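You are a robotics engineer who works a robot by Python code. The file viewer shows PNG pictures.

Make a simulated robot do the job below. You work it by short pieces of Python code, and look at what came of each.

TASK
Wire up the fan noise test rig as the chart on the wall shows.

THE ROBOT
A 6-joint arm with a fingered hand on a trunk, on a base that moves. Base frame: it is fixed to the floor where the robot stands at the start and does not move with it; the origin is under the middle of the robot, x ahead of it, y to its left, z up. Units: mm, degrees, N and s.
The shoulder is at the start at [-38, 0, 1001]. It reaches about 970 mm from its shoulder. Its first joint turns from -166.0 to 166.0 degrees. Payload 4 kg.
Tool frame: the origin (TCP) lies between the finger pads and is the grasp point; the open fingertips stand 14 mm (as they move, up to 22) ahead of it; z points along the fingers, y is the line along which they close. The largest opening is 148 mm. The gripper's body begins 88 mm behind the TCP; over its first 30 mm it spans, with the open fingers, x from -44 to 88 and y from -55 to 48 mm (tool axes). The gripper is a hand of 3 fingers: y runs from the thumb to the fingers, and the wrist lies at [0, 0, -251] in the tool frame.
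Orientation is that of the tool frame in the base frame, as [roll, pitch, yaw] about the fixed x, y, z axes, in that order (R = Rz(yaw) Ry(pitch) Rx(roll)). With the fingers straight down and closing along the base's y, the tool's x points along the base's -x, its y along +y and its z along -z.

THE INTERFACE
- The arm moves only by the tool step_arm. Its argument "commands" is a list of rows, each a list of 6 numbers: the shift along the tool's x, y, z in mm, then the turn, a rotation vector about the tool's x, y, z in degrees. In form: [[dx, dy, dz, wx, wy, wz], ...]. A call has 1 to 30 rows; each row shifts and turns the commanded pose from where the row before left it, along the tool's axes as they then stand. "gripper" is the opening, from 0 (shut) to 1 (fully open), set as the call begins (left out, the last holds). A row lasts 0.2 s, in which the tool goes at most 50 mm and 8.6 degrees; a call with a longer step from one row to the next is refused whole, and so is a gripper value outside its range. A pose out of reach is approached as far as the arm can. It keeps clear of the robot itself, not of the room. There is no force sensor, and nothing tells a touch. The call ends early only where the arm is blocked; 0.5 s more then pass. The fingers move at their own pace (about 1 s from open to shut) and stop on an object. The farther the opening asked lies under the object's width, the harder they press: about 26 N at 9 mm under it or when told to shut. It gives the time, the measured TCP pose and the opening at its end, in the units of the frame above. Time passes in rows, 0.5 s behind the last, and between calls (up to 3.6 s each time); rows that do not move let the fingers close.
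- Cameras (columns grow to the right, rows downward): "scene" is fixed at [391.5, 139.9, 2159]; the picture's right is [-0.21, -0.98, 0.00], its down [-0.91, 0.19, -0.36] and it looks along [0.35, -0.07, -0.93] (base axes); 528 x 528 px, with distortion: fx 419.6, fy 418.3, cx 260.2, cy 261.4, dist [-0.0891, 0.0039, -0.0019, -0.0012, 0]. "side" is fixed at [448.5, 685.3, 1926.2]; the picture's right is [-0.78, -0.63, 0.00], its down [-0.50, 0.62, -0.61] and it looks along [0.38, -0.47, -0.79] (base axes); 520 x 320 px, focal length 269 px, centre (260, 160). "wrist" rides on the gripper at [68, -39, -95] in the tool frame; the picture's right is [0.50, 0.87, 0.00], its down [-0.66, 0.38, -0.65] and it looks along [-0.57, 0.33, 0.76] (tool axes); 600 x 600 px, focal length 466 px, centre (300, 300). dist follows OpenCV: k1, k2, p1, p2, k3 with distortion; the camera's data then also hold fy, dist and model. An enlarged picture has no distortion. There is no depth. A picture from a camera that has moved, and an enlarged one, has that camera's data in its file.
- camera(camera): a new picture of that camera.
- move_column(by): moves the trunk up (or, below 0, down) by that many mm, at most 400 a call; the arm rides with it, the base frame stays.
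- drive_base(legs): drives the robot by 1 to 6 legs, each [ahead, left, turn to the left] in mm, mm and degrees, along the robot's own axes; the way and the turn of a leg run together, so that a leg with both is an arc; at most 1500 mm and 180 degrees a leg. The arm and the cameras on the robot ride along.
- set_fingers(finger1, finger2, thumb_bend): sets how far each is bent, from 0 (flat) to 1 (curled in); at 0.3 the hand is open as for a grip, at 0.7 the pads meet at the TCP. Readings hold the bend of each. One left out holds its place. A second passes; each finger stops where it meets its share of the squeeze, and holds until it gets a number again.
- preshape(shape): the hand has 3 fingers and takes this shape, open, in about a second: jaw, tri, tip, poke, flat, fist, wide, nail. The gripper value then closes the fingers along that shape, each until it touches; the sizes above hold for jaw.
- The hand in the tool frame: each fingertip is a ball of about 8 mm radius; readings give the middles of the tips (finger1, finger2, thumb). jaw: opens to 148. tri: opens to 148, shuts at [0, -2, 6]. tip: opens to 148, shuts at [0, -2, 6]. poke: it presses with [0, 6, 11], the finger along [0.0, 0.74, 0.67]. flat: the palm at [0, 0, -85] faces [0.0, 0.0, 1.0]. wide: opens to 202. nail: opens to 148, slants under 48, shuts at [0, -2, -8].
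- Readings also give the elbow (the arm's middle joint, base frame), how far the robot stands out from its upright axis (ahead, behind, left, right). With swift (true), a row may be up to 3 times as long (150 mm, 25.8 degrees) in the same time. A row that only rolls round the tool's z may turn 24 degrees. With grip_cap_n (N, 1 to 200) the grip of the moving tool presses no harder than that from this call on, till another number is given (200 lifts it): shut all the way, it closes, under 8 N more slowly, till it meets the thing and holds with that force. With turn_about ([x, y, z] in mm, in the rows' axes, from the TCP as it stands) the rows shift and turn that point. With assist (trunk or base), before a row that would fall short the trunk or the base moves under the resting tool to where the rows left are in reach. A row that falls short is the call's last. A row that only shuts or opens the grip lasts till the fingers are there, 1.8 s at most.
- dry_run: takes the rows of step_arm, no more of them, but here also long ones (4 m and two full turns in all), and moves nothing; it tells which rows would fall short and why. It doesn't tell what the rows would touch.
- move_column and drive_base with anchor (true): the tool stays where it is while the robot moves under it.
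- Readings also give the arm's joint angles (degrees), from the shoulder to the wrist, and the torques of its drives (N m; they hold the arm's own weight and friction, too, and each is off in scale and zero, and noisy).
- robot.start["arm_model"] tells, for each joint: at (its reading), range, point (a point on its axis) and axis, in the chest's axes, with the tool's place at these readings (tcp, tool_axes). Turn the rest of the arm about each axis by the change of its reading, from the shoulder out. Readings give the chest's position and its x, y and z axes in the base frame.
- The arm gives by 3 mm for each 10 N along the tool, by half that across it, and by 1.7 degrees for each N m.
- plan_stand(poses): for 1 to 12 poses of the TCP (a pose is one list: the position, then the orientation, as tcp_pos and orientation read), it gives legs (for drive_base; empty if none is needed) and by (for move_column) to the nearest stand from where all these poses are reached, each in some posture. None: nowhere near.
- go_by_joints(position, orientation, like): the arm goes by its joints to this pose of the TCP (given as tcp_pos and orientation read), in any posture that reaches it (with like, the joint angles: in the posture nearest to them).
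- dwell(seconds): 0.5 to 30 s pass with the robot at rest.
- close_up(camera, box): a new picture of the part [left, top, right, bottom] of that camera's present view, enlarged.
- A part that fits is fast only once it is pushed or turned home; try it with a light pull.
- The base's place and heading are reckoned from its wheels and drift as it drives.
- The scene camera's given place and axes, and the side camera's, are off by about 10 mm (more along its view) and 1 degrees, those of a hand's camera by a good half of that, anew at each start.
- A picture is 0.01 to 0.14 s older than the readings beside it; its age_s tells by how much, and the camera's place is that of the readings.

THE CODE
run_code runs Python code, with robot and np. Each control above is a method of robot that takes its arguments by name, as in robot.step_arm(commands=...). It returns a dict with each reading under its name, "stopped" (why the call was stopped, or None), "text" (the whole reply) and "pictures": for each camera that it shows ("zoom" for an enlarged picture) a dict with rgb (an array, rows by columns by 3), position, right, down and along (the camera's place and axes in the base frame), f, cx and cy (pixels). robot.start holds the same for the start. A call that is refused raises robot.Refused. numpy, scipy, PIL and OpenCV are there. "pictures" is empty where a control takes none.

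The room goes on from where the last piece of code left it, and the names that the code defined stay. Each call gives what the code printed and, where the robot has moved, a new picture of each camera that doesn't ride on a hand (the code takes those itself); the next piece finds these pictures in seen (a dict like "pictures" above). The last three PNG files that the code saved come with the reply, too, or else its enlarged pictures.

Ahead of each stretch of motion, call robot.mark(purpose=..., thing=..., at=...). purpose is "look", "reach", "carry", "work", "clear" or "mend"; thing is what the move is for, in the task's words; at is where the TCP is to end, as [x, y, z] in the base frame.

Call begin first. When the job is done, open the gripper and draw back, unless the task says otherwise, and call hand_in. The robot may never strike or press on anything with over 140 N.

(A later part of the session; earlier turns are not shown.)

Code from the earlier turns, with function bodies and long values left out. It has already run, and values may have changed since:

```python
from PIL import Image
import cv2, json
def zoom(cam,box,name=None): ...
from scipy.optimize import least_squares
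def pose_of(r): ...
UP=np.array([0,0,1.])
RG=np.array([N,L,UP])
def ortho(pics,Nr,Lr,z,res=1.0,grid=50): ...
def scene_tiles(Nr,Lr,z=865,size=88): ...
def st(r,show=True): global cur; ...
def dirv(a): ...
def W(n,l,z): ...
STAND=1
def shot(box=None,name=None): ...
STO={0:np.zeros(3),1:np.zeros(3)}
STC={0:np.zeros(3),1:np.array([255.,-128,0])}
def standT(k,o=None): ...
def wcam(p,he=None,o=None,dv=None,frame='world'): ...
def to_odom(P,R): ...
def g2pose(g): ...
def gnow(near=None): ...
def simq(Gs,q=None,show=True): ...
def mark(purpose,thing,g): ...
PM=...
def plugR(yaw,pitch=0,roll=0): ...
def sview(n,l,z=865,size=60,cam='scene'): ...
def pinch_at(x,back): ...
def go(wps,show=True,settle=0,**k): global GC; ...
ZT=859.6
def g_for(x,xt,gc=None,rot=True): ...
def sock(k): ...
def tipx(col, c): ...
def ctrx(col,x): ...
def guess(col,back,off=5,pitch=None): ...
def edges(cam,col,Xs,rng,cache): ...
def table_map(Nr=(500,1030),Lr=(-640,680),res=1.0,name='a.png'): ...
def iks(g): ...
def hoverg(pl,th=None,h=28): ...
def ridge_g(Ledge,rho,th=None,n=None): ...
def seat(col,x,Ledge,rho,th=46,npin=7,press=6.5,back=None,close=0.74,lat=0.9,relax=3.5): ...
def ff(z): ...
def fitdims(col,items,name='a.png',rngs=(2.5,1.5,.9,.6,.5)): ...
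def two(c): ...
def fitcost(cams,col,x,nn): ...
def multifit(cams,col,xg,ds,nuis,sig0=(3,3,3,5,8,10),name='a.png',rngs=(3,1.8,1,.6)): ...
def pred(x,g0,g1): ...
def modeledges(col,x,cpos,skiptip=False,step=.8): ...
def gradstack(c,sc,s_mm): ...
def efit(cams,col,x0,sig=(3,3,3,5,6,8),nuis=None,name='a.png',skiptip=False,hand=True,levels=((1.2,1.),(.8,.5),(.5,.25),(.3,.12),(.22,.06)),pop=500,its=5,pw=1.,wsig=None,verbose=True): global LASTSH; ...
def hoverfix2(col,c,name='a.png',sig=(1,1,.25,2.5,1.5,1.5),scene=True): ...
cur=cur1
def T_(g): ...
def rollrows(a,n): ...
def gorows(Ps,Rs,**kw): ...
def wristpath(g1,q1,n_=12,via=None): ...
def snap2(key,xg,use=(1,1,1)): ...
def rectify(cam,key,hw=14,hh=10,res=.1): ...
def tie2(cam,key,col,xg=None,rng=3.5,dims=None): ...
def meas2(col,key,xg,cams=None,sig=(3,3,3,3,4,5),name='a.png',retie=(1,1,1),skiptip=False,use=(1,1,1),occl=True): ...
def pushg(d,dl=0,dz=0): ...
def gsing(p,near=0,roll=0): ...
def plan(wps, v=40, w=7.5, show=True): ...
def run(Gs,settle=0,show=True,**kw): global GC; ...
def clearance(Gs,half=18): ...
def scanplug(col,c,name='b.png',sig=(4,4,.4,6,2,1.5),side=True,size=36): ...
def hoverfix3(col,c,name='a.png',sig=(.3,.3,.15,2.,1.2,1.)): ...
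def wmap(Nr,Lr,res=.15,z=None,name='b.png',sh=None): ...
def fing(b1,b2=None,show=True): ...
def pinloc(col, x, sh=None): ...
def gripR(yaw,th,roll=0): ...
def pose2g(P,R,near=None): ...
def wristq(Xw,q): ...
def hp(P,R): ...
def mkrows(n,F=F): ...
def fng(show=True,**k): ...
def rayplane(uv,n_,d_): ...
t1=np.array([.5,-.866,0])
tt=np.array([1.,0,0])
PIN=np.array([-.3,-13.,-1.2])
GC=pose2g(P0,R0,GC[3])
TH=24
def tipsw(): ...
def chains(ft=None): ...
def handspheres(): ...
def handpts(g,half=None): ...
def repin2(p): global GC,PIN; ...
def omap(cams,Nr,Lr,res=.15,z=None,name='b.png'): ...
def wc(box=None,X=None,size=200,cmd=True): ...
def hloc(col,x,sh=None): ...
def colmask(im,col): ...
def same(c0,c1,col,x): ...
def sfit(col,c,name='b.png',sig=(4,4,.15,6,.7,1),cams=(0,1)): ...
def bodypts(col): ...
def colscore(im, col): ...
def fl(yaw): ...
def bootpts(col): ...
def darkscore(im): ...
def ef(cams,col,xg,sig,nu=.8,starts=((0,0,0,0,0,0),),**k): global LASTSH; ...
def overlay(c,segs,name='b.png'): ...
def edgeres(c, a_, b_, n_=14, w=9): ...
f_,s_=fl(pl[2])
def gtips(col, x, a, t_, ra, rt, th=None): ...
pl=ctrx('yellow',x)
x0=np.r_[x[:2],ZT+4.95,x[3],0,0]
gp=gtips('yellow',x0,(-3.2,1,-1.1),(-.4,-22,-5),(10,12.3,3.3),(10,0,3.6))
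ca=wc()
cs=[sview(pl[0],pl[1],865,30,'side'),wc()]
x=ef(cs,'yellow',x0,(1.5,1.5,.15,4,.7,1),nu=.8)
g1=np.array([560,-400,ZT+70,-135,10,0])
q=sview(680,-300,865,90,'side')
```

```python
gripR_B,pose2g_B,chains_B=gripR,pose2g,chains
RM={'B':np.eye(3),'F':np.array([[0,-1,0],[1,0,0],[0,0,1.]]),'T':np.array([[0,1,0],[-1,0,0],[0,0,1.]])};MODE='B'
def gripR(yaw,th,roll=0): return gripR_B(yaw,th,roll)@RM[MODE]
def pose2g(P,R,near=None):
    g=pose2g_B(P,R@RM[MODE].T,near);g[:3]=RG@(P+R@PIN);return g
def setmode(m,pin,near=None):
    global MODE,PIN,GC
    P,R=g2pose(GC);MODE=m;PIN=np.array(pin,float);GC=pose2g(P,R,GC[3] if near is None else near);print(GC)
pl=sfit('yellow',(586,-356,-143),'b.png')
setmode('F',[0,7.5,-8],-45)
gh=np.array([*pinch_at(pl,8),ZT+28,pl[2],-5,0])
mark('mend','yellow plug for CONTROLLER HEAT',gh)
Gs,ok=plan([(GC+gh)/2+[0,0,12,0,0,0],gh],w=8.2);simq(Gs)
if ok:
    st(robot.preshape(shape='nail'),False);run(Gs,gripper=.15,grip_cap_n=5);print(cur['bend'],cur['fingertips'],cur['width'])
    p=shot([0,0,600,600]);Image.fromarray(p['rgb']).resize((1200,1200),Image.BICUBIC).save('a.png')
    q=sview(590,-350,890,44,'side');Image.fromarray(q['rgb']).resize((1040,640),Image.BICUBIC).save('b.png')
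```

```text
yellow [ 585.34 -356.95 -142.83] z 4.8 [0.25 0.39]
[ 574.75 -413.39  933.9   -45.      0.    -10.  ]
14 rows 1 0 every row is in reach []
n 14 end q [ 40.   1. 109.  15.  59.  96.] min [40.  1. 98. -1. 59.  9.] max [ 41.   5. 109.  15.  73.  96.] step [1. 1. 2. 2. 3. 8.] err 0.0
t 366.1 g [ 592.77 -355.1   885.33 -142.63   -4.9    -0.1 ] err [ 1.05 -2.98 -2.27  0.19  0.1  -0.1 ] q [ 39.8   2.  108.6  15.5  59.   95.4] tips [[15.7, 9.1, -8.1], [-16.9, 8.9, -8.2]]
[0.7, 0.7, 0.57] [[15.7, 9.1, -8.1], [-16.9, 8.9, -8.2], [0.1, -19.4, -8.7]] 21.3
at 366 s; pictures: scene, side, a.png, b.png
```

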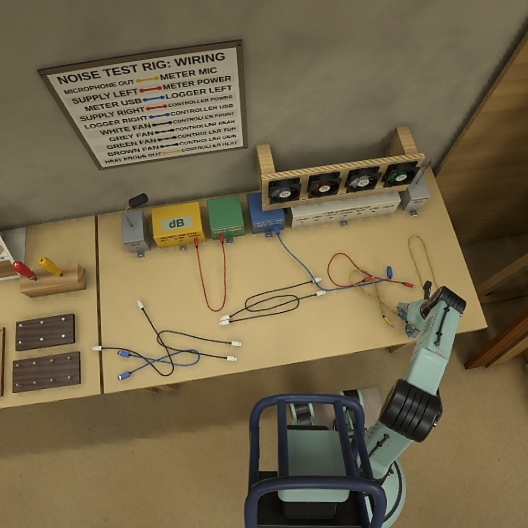

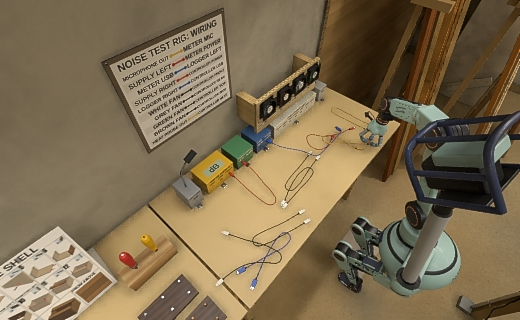

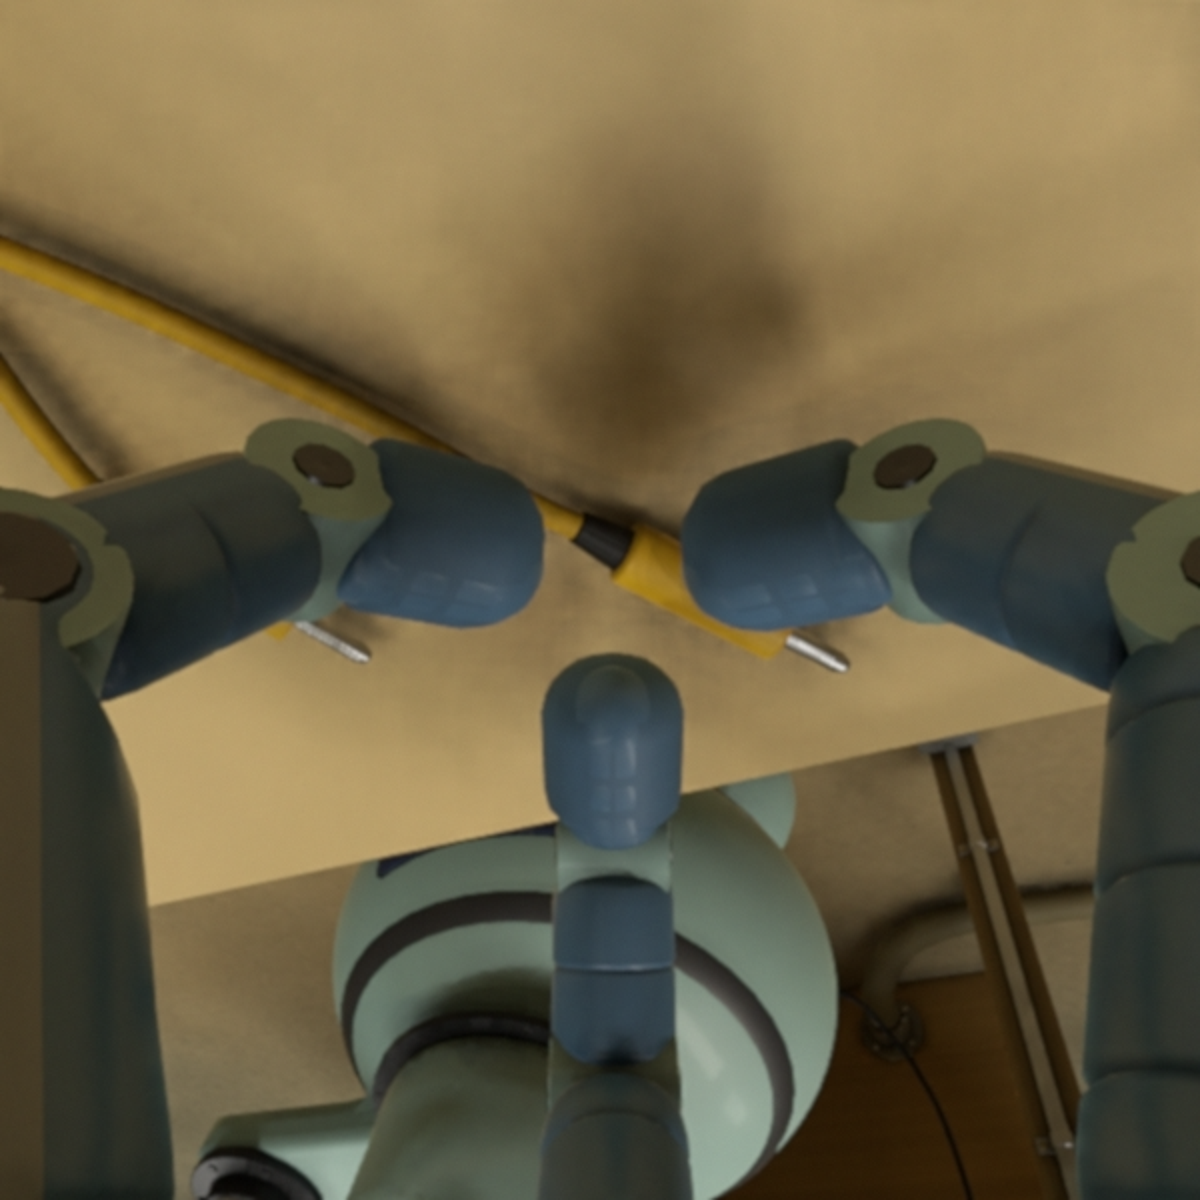

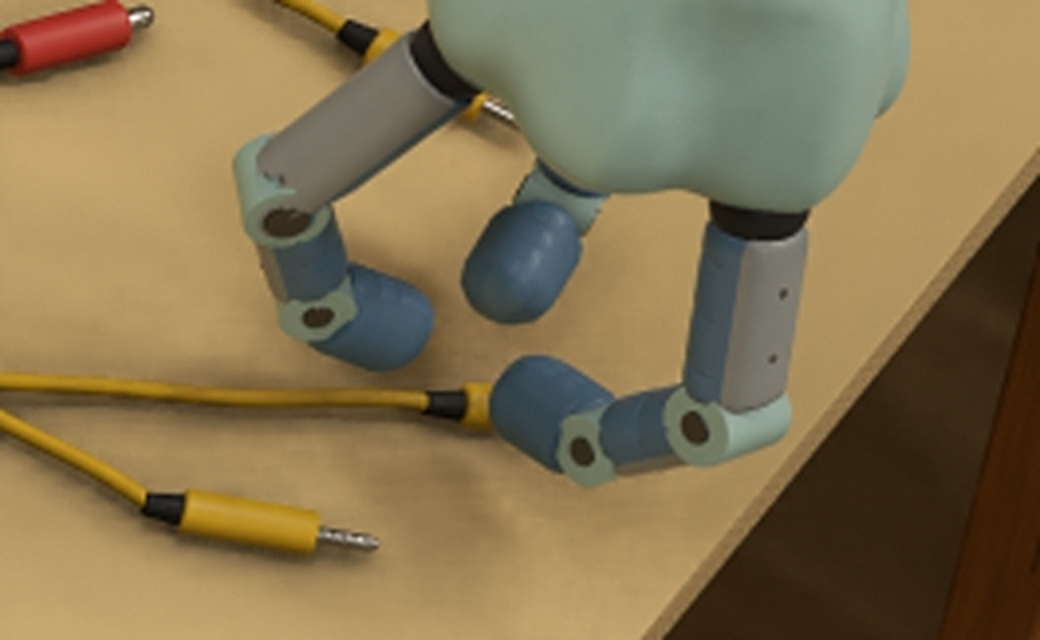

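```python
ct=wcam(p,frame='tool')
print('f1 dip',rayplane((905/2,466/2),t1,7.5),'pip',rayplane((1215/2,565/2),t1,8.5),'th dip',rayplane((324/2,466/2),tt,7.5),'pip',rayplane((25/2,557/2),tt,8.5))
def chains_N(ft=None):
    ft=np.array(cur['fingertips']) if ft is None else np.array(ft,float);o=[]
    for tp,az in zip(ft,(30,150,270)):
        e=dirv(az);o.append((tp+e*1.3+UP*.6,tp+e*19.5-UP*8.5,e*(59+(tp@e-19)*.55)-UP*42.5,e*38-UP*92))
    return o
chains=chains_N
def hloc(col,x,sh=None):
    P,R=g2pose(GC);pts=(np.vstack([np.array(cur['fingertips'])[[0,2] if MODE=='B' else [0,1]],PIN])@R.T+P)@RG.T+(LASTSH if sh is None else sh)
    return (pts-x[:3])@(RG@plugR(*x[3:]))+[PM[col]['b'][0]+PM[col]['t'][0],0,0]
x=ef([sview(pl[0],pl[1],865,30,'side'),wc(X=W(pl[0],pl[1],865))],'yellow',tipx('yellow',pl),(.5,.5,.15,1.5,.7,1),nu=1.5)
```

```text
f1 dip [ 33.97  19.62 -13.69] pip [ 48.72  28.13 -42.38] th dip [  0.   -39.86 -13.67] pip [  0.   -57.14 -41.46]
tip [ 562.74 -373.2   864.67] ypr [-142.73    0.3    -0.27] shift [ 2.8  -2.28 -2.04] sc 106 
  f1 [ 7.07 19.87 21.13] th [  6.82 -12.73  21.09] pin [ 5.44  4.18 21.1 ]
at 366 s; pictures: a.png
```

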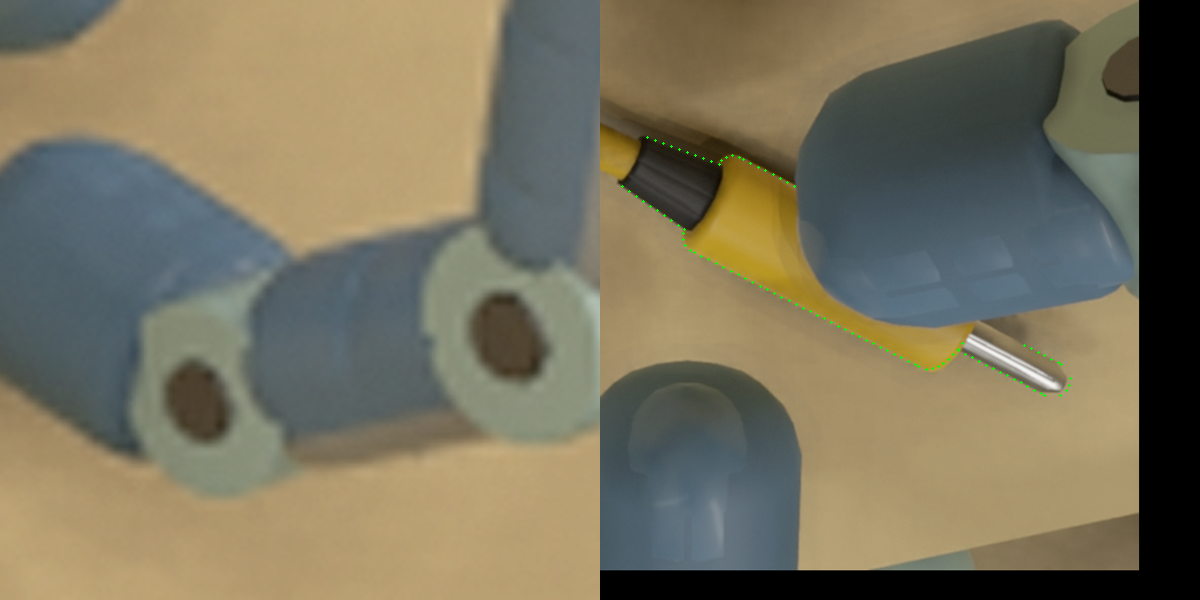

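```python
pl=ctrx('yellow',x);x0=tipx('yellow',pl);GC[:3]+=LASTSH
gp=np.array([*pinch_at(pl,6.5),ZT+8.2,pl[2],-5,0]);HB=(190,180,450,440)
go([gp+[0,0,8,0,0,0],gp],cmd=True,v=7);print(cur['fingertips']);ca=wc()
st(robot.step_arm(commands=[[0]*6],gripper=0,grip_cap_n=5),False);print(cur['time'],cur['bend'],cur['fingertips'],cur['width']);c0=wc();g0=GC.copy()
run(np.array([g0+[0,0,dz,0,0,0] for dz in (8,16)]));print(cur['bend'],cur['fingertips'],cur['width']);c1=wc()
Image.fromarray(np.hstack([ca['rgb'],c0['rgb'],c1['rgb']])).save('b.png')
xg=pred(x0,g0,GC);held=same(c0,c1,'yellow',x0);print(held)
x=ef([sview(*xg[:3],30,'side'),c1],'yellow',xg if held>.5 else x0,(2,2,3,5,8,1),nu=.7)
```

```text
t 367.1 g [ 587.82 -354.57  868.22 -142.63   -5.     -0.1 ] err [-2.38 -2.26  0.42  0.1  -0.   -0.1 ] q [ 39.7   2.5 111.   16.   56.2  94.5] tips [[15.7, 9.1, -8.1], [-16.9, 8.9, -8.2]]
[[15.7, 9.1, -8.1], [-16.9, 8.9, -8.2], [-0.3, -18.9, -9.6]]
372.5 [0.73, 0.73, 0.61] [[11.4, 5.1, -8.9], [-10.2, 4.2, -7.2], [0.3, -11.9, -9.4]] 9.3
t 373.7 g [ 588.02 -354.73  883.53 -142.73   -4.9     0.  ] err [-2.17 -2.42 -0.27 -0.    0.1   0.  ] q [ 40.    1.4 109.7  15.6  58.6  95. ] tips [[10.5, 3.7, -8.2], [-10.2, 4.2, -7.2]]
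[0.73, 0.73, 0.62] [[10.5, 3.7, -8.2], [-10.2, 4.2, -7.2], [-0.6, -10.7, -10.8]] 7.6
0.9582392776523702
tip [ 560.69 -374.13  892.92] ypr [-142.81   18.07   -0.13] shift [-0.47 -0.29  0.24] sc 173 
  f1 [ 1.44 10.89  4.47] th [ 1.53 -9.81  3.3 ] pin [4.87 0.4  2.77]
at 374 s; pictures: scene, side, b.png, a.png
```

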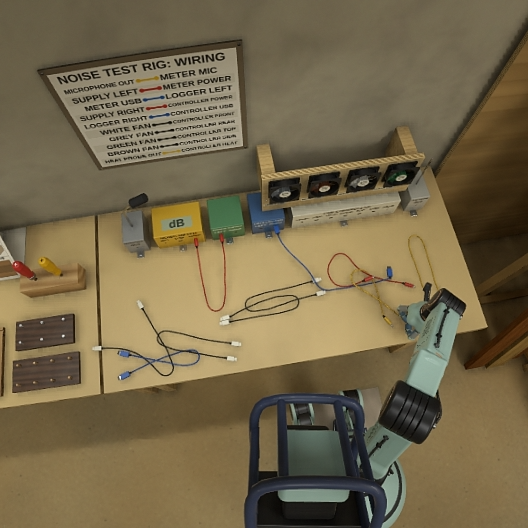

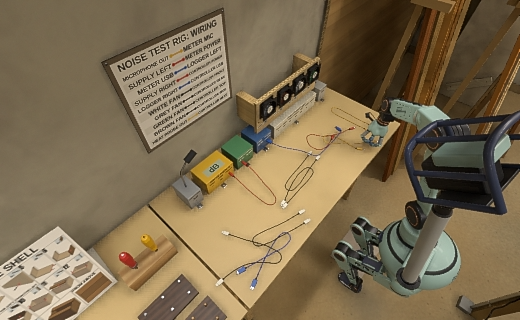

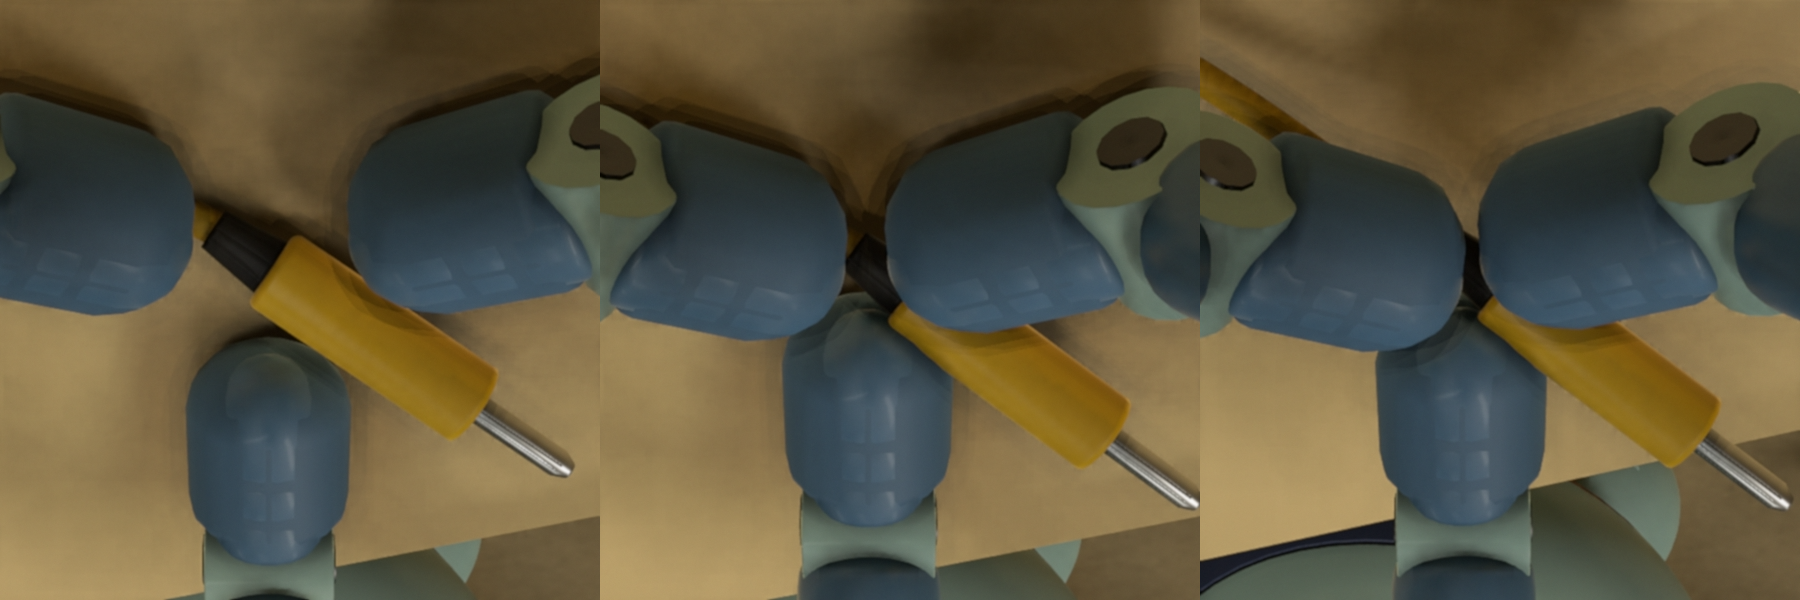

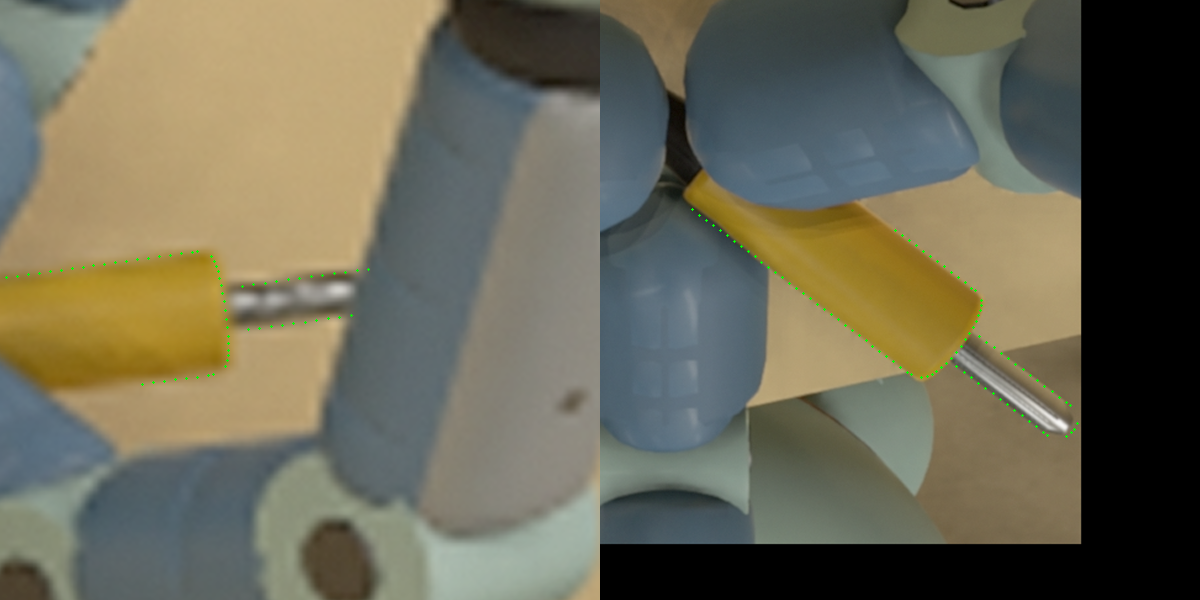

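```python
c2=wc();print(same(c1,c2,'yellow',x))
XH=x.copy();GH=GC.copy()
q=sview(585,-358,880,16,'side');q2=sview(585,-358,880,24)
Image.fromarray(np.hstack([cv2.resize(q['rgb'],(1040,640),interpolation=cv2.INTER_CUBIC),cv2.resize(q2['rgb'],(640,640),interpolation=cv2.INTER_CUBIC)])).save('a.png')
cz=wc(box=(260,250,360,350));Image.fromarray((255*(cz['rgb']/255.)**.6).astype(np.uint8)).resize((1000,1000),Image.BICUBIC).save('b.png')
```

```text
0.9978194505015264
at 374 s; pictures: a.png, b.png
```

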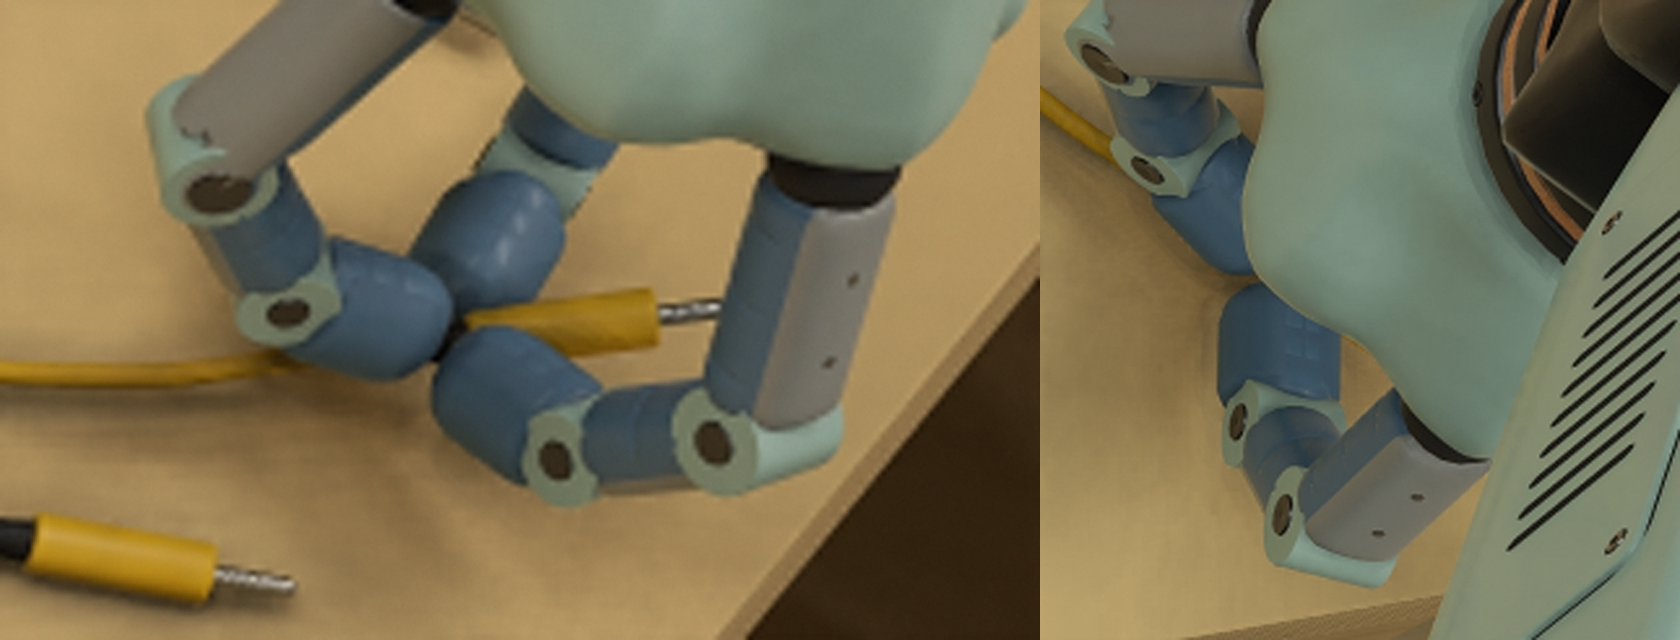

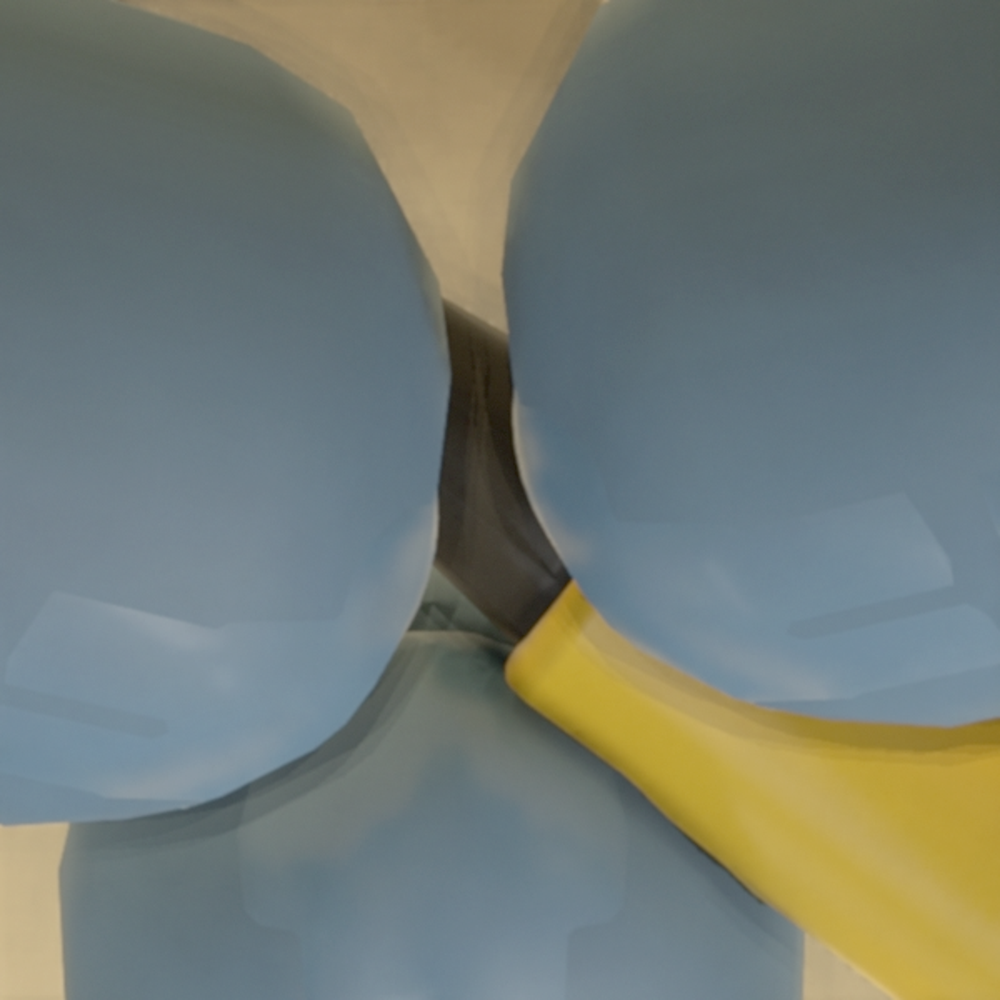

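```python
print([s for s in robot.start['text'].split('\n') if 'stand' in s or 'chest' in s or 'trunk' in s]);print([s for s in cur['text'].split('\n') if 'stand' in s or 'chest' in s or 'trunk' in s or 'robot x' in s])
print(STAND,STO,STC)
a=robot.camera(camera='scene')['pictures']['scene']['rgb'];b=robot.camera(camera='side')['pictures']['side']['rgb']
za=zoom('scene',[230,250,528,528]);zb=zoom('side',[290,20,520,320])
Image.fromarray(za['rgb']).resize((1100,1026),Image.BICUBIC).save('a.png');Image.fromarray(zb['rgb']).resize((zb['rgb'].shape[1]*3,zb['rgb'].shape[0]*3),Image.BICUBIC).save('b.png')
Image.fromarray(ortho(scene_tiles((-100,1000),(-1200,600)),(-200,900),(-1200,400),0,1.2)).save('c.png')
```

```text
['trunk travel left (down, up): [-150.0, 167.0]', 'stands out: [480.0, 316.0, 348.0, 260.0]', 'chest position: [-68.2, -1.4, 1006.4]', 'chest axes: [[0.9806, 0.0, -0.196], [0.0, 1.0, 0.0], [0.196, 0.0, 0.9806]]']
['trunk travel left (down, up): [-70.0, 246.0]', 'robot x, y, heading: [255.7, -128.2, -3.1]', 'stands out: [436.0, 316.0, 348.0, 305.0]', 'chest position: [198.6, -126.4, 923.7]', 'chest axes: [[0.9719, -0.0573, -0.2285], [0.0589, 0.9983, 0.0], [0.2281, -0.0135, 0.9735]]']
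1 {0: array([0., 0., 0.]), 1: array([-5.35,  2.  , -0.09])} {0: array([0., 0., 0.]), 1: array([ 255., -128.,    0.])}
at 374 s; pictures: a.png, b.png, c.png
```

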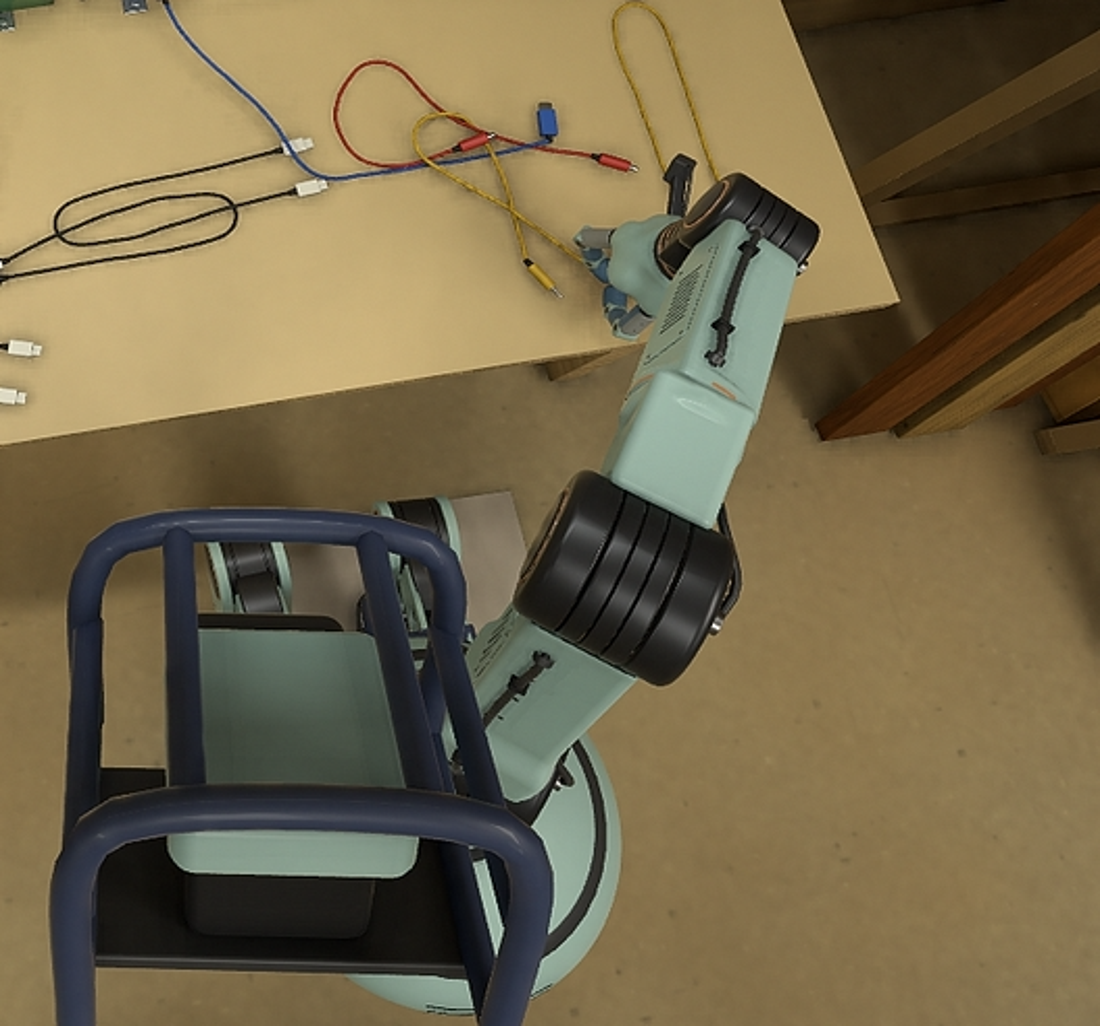

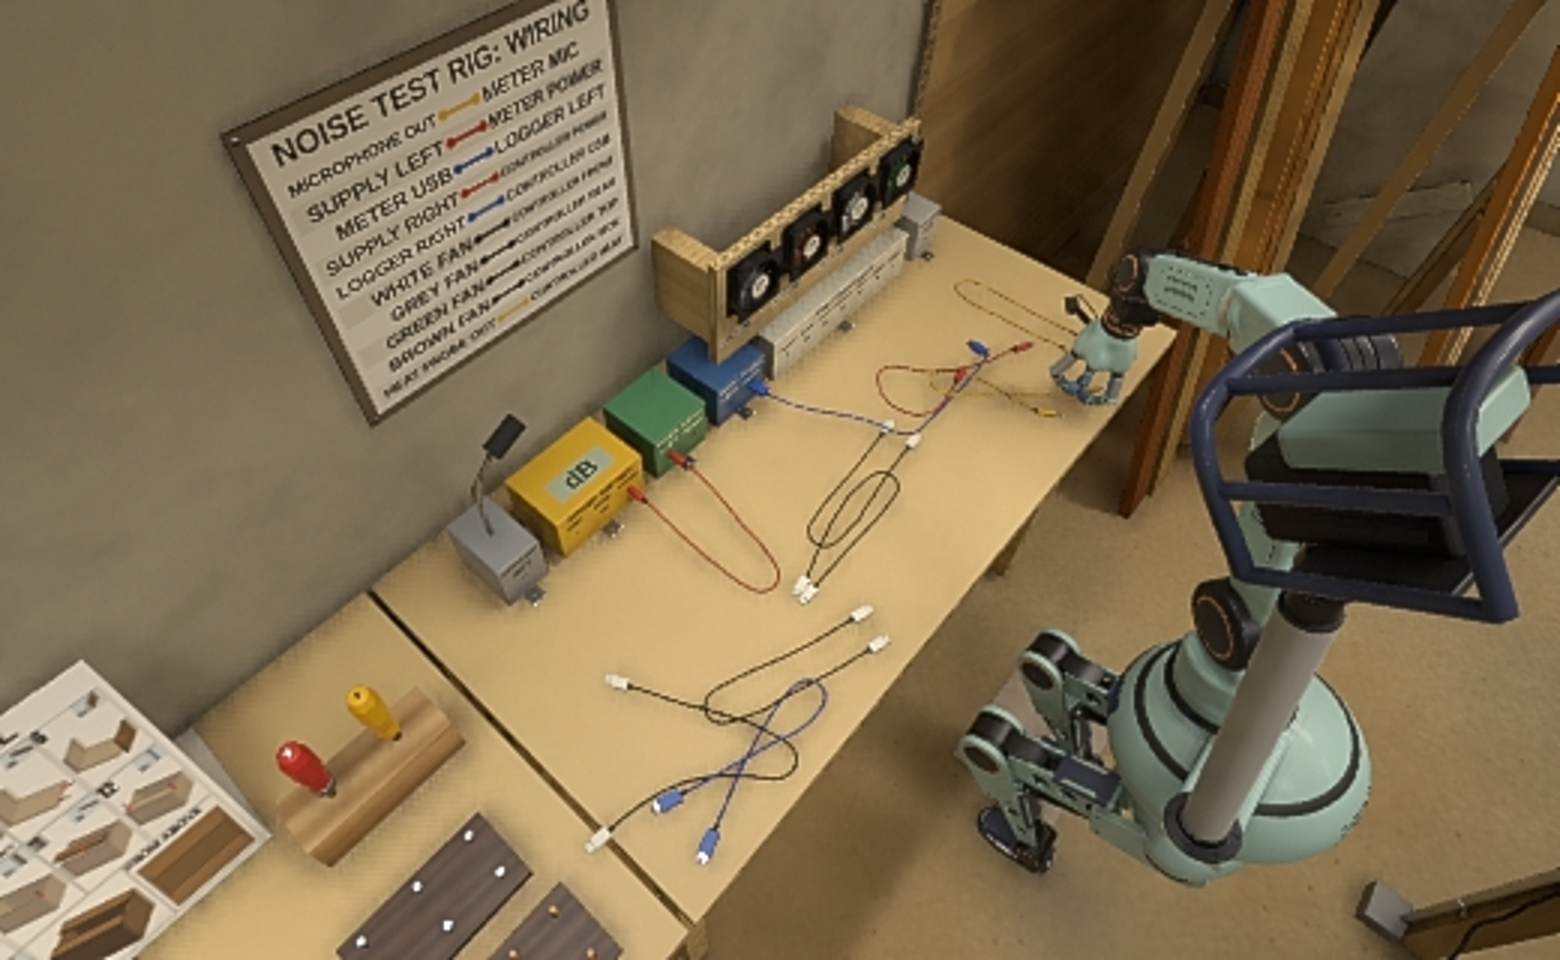

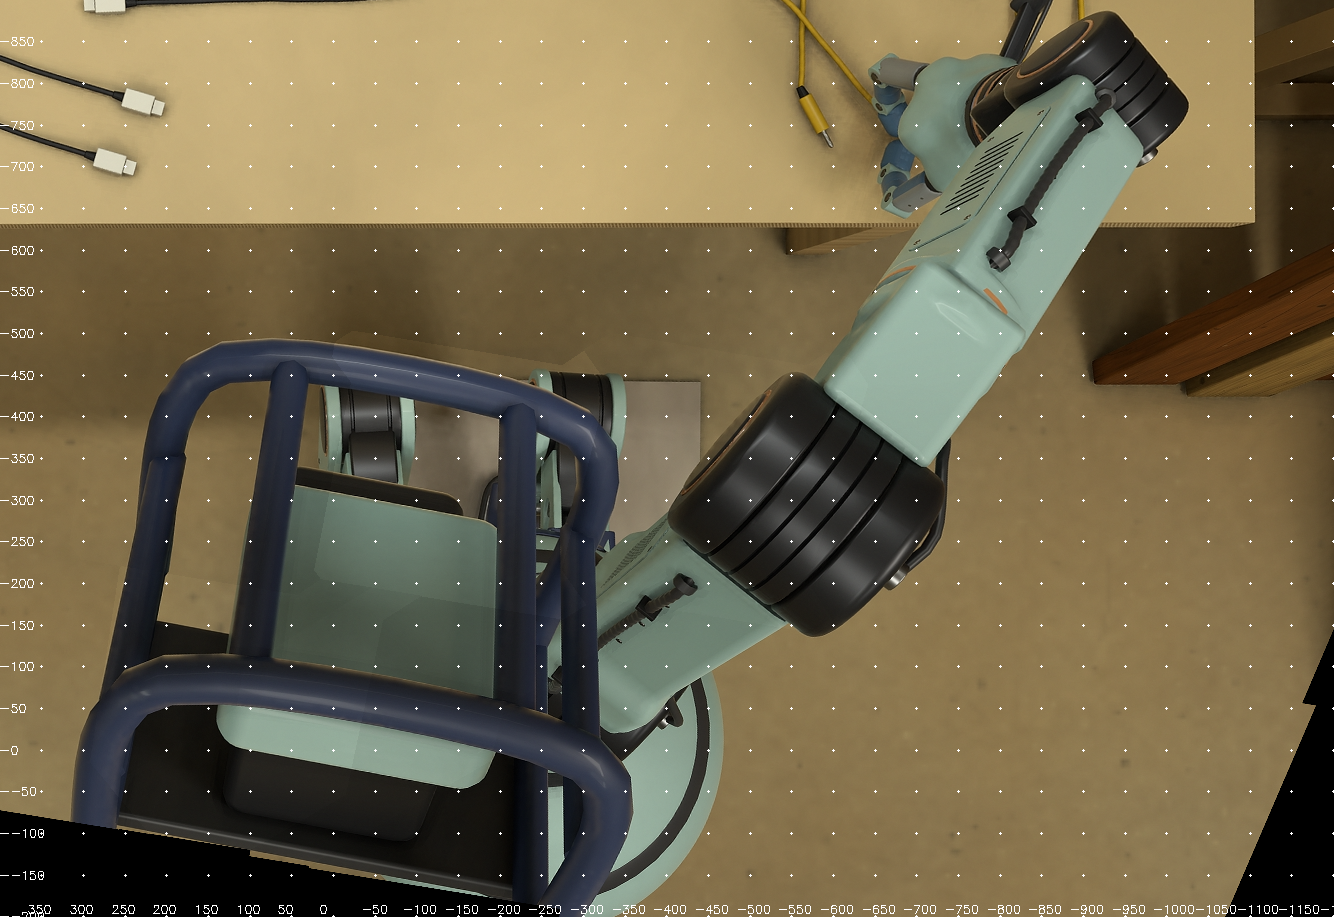

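```python
g1=np.array([600,-352,ZT+72,-135,0,0])
mark('carry','yellow plug for HEAT PROBE OUT',np.array([675,-472,ZT+72,-135,0,0]))
go([g1],cmd=True,v=20);c1=wc();print(same(c2,c1,'yellow',pred(XH,GH,GC)) if False else '',cur['fingertips'],cur['width'])
P_,R_=to_odom(*g2pose(GC));b0=np.array(cur['robot x, y, heading']);Pr0=pose_of(cur)
r=st(robot.drive_base(legs=[[75,-120,0]]),False);print(r['text'])
b1=np.array(cur['robot x, y, heading']);print(b0,b1)
c3=wc();Image.fromarray(np.hstack([c2['rgb'],c1['rgb'],c3['rgb']])).save('b.png')
```

```text
t 374.8 g [ 596.73 -354.09  931.04 -134.93    0.3    -0.2 ] err [-3.27 -2.09 -0.56  0.07  0.3  -0.2 ] q [ 37.    0.4 102.    8.3  67.4  95. ] tips [[10.4, 3.9, -9.2], [-9.8, 3.8, -8.7]]
 [[10.4, 3.9, -9.2], [-9.8, 3.8, -8.7], [-0.6, -10.7, -10.8]] 7.3
time: 376.7
tcp_pos: [656.2, -507.5, 922.9]
orientation: [179.7, 0.3, -47.9]
width: 7.3
shape: nail
bend: [0.73, 0.73, 0.62]
fingertips: [[10.4, 3.9, -9.2], [-9.8, 3.8, -8.7], [-0.6, -10.7, -10.8]]
joint angles: [37.0, 0.5, 0.0, 102.0, 8.3, 67.5, 95.0]
joint torques: [3.08, -13.34, 0.52, -7.15, 0.07, -0.01, 0.08]
elbow: [410.0, -282.6, 1273.8]
trunk travel left (down, up): [-70.0, 246.0]
robot x, y, heading: [320.7, -252.3, -3.2]
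stands out: [457.0, 316.0, 348.0, 298.0]
chest position: [265.6, -251.3, 923.0]
chest axes: [[0.9719, -0.056, -0.2286], [0.0576, 0.9983, 0.0002], [0.2282, -0.0133, 0.9735]]
[ 255.7 -128.2   -3.1] [ 320.7 -252.3   -3.2]
at 377 s; pictures: scene, side, b.png
```

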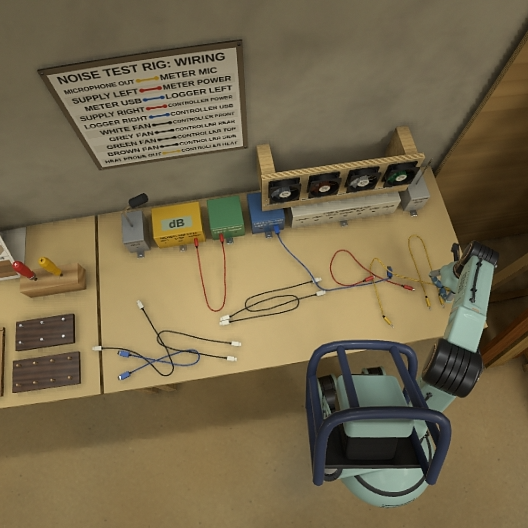

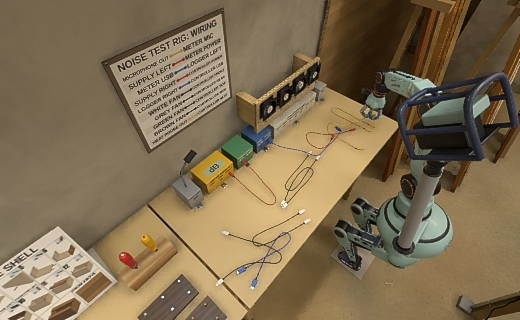

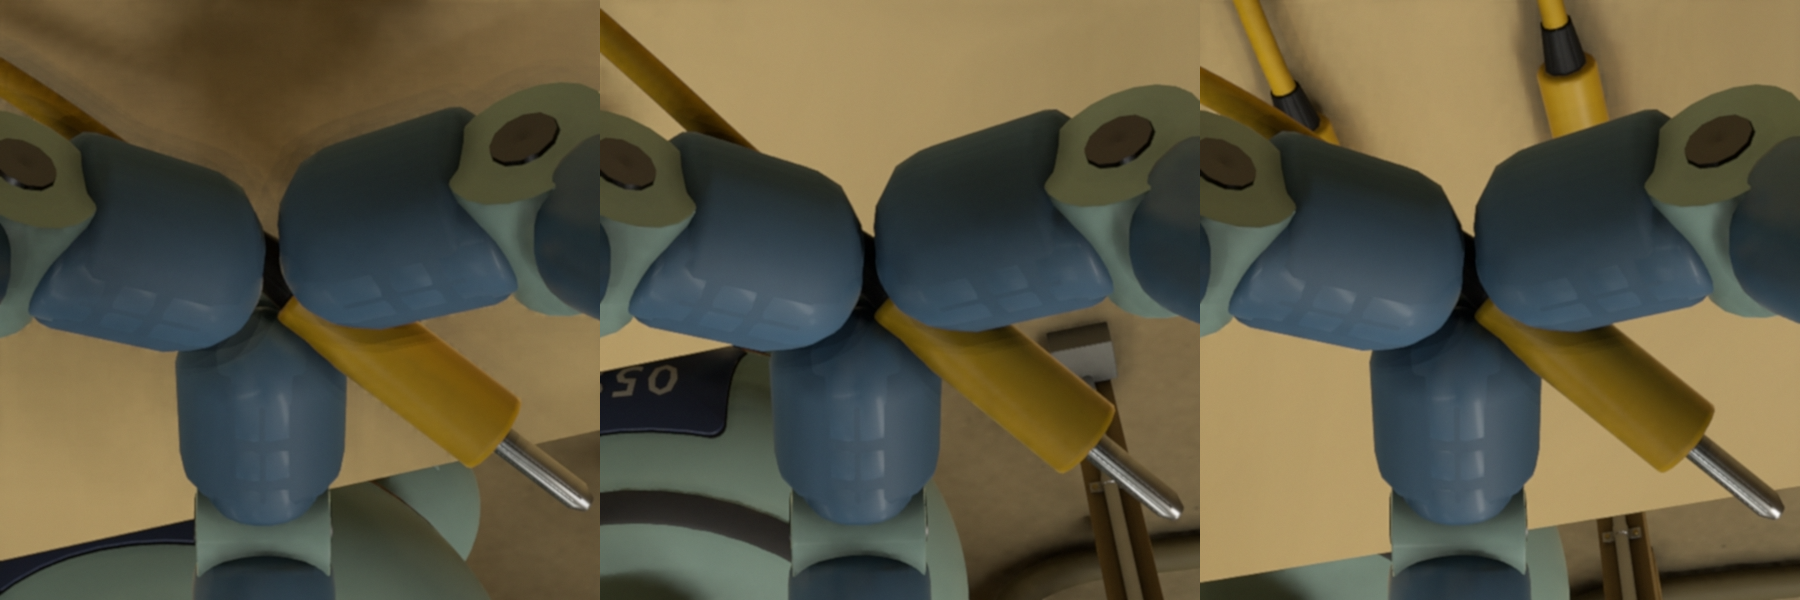

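```python
def rebase(g_before,Pr0):
    global STAND,GC
    k=STAND+1;b=np.array(cur['robot x, y, heading']);Rz,t=standT(STAND);c_=np.array([b[0],b[1],0.]);STC[k]=c_;o=(Rz@c_+t-c_);STO[k]=np.array([o[0],o[1],STO[STAND][2]])
    bias=g_before-pose2g(Rz@Pr0[0]+t,Rz@Pr0[1],g_before[3]);STAND=k;GC=gnow(g_before[3])+bias;print('GC',GC,'bias',bias)
def fixstand(sh):
    STO[STAND][:2]+=(np.array(sh)@RG)[:2];GC[:3]+=sh
rebase(GC.copy(),Pr0)
xg=pred(XH,GH,GC);cs=[sview(*xg[:3],36,'side'),sview(*xg[:3],44),wc()]
x=ef(cs,'yellow',xg,(4,4,1.5,3,4,1),nu=3.)
```

```text
GC [ 675.19 -472.77  931.5  -134.9    -0.     -0.1 ] bias [ 3.27  2.09  0.56 -0.07 -0.3   0.2 ]
tip [ 647.58 -496.71  942.64] ypr [-136.29   24.71   -0.27] shift [-1.43 -0.6  -1.19] sc 131 
  f1 [ 2.   11.49  6.19] th [ 2.16 -8.7   5.51] pin [5.01 1.19 3.46]
at 378 s; pictures: a.png
```

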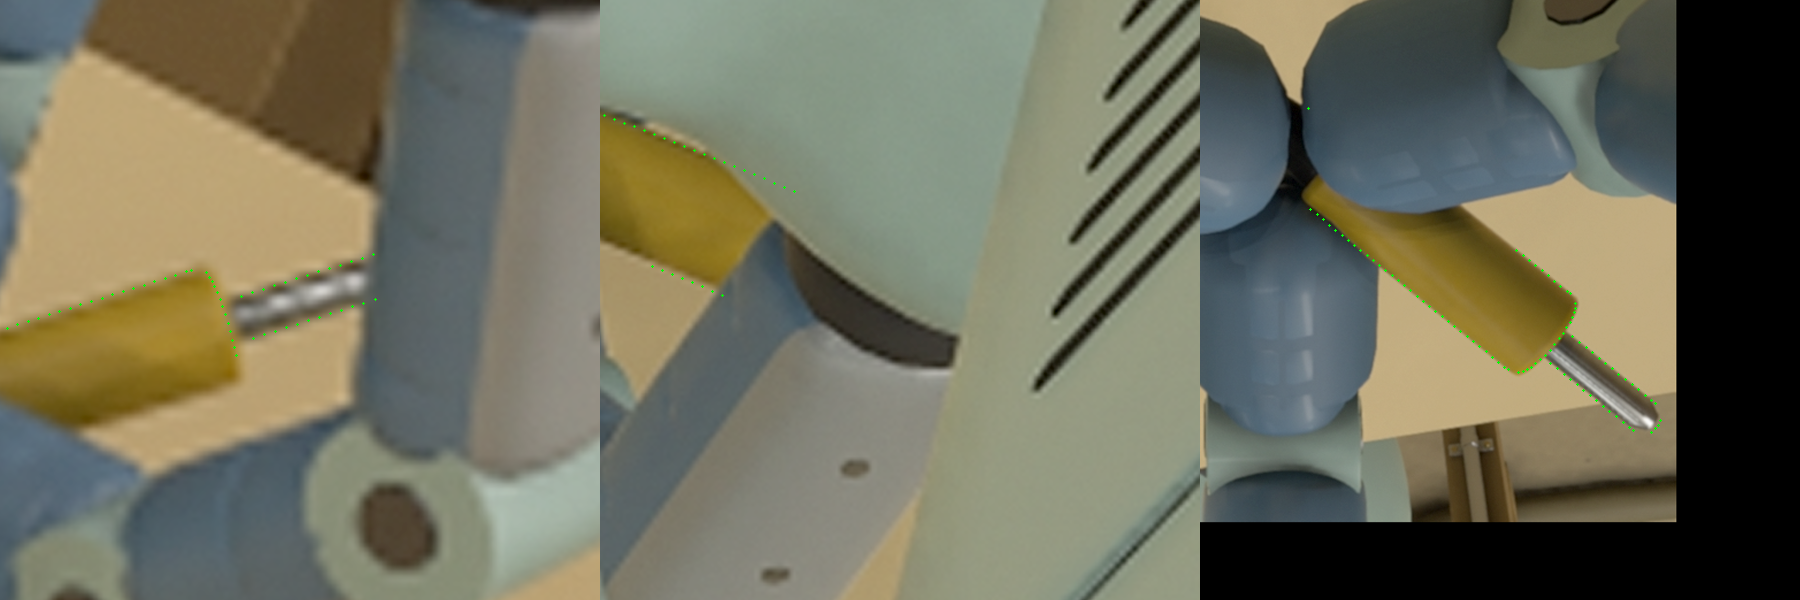

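```python
fixstand(LASTSH);XH=x.copy();GH=GC.copy()
def chains_N(ft=None):
    ft=np.array(cur['fingertips']) if ft is None else np.array(ft,float);o=[]
    for tp,az in zip(ft,(30,150,270)):
        e=dirv(az);u=np.clip((6-tp[2])/14,0,1.2);sl=np.radians(38+37*u);dip=tp+21*(e*np.sin(sl)-UP*np.cos(sl));r_=dip@e
        o.append((tp+e*1.3+UP*.6,dip,e*(27+.75*r_)-UP*(39+3*u),e*38-UP*92))
    return o
chains=chains_N
def handpts(g,half=None):
    P,R=g2pose(np.r_[g,np.zeros(6-len(g))]);o=[]
    for nm,c_ in zip(('f1','f2','th'),chains()):
        for k,p,r_ in zip(('tip','dip','pip','base'),c_,(8.5,9,10.5,15)): o.append((nm+k,p,r_))
    o+=[('cam',(72,-42,-103),20),('palm',(0,0,-115),46),('flange',(0,0,-190),42),('wrist',(0,0,-251),55)]
    return [(nm,RG@(P+R@np.array(p)),r_) for nm,p,r_ in o]
key='heat_out';s_=sock(key)
xt=np.r_[s_+[-14,0,0],0,XH[4]+4,XH[5]];gt=g_for(XH,xt);gt[3]-=360*np.round(gt[3]/360);print(gt,clearance([gt+[16,0,0,0,0,0]]))
mark('carry','yellow plug for HEAT PROBE OUT',gt)
Gs,ok=plan([(760,-500,ZT+72,-85,2,0),(860,-495,ZT+55,-30,4,0),gt+[-18,-1,4,-5,0,0],gt],w=8.2);simq(Gs)
if ok:
    run(Gs);print(cur['fingertips'],cur['width'])
    xg=pred(XH,GH,GC);cs=[sview(*(xg[:3]+[3,0,0]),36,'side'),sview(*xg[:3],44),wc(box=(270,230,570,530))]
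    x=ef(cs,'yellow',xg,(2,2,2,3,4,1),nu=1.5)
    Image.fromarray(cs[2]['rgb']).resize((1000,1000),Image.BICUBIC).save('b.png')
```

```text
[ 936.25 -481.17  884.9     1.38    4.     -0.2 ] [(np.float64(1.1), 'device', 'palm'), (np.float64(5.5), 'device', 'f2pip'), (np.float64(7.4), 'device', 'f1pip'), (np.float64(10.8), 'device', 'f2base')]
19 rows 1 0 every row is in reach []
n 19 end q [ 24.  38.  47.   7.  80. -26.] min [ 24.   2.  47.   5.  68. -26.] max [ 36.  38. 100.   8.  80.  92.] step [1. 4. 6. 1. 2. 7.] err 0.0
t 381.9 g [ 933.23 -482.22  884.62    1.37    4.1    -0.4 ] err [-3.02 -1.05 -0.28 -0.02  0.1  -0.2 ] q [ 24.1  36.9  48.4   6.9  79.  -26.1] tips [[10.4, 3.9, -9.2], [-9.8, 3.8, -8.7]]
[[10.4, 3.9, -9.2], [-9.8, 3.8, -8.7], [-0.6, -10.7, -10.8]] 6.9
tip [ 969.72 -480.07  898.46] ypr [-0.52 25.84  0.35] shift [-0.82  2.02 -0.72] sc -56 
  f1 [ 1.68 10.92  4.6 ] th [ 2.04 -9.28  4.06] pin [4.9  0.63 2.09]
at 382 s; pictures: scene, side, a.png, b.png
```

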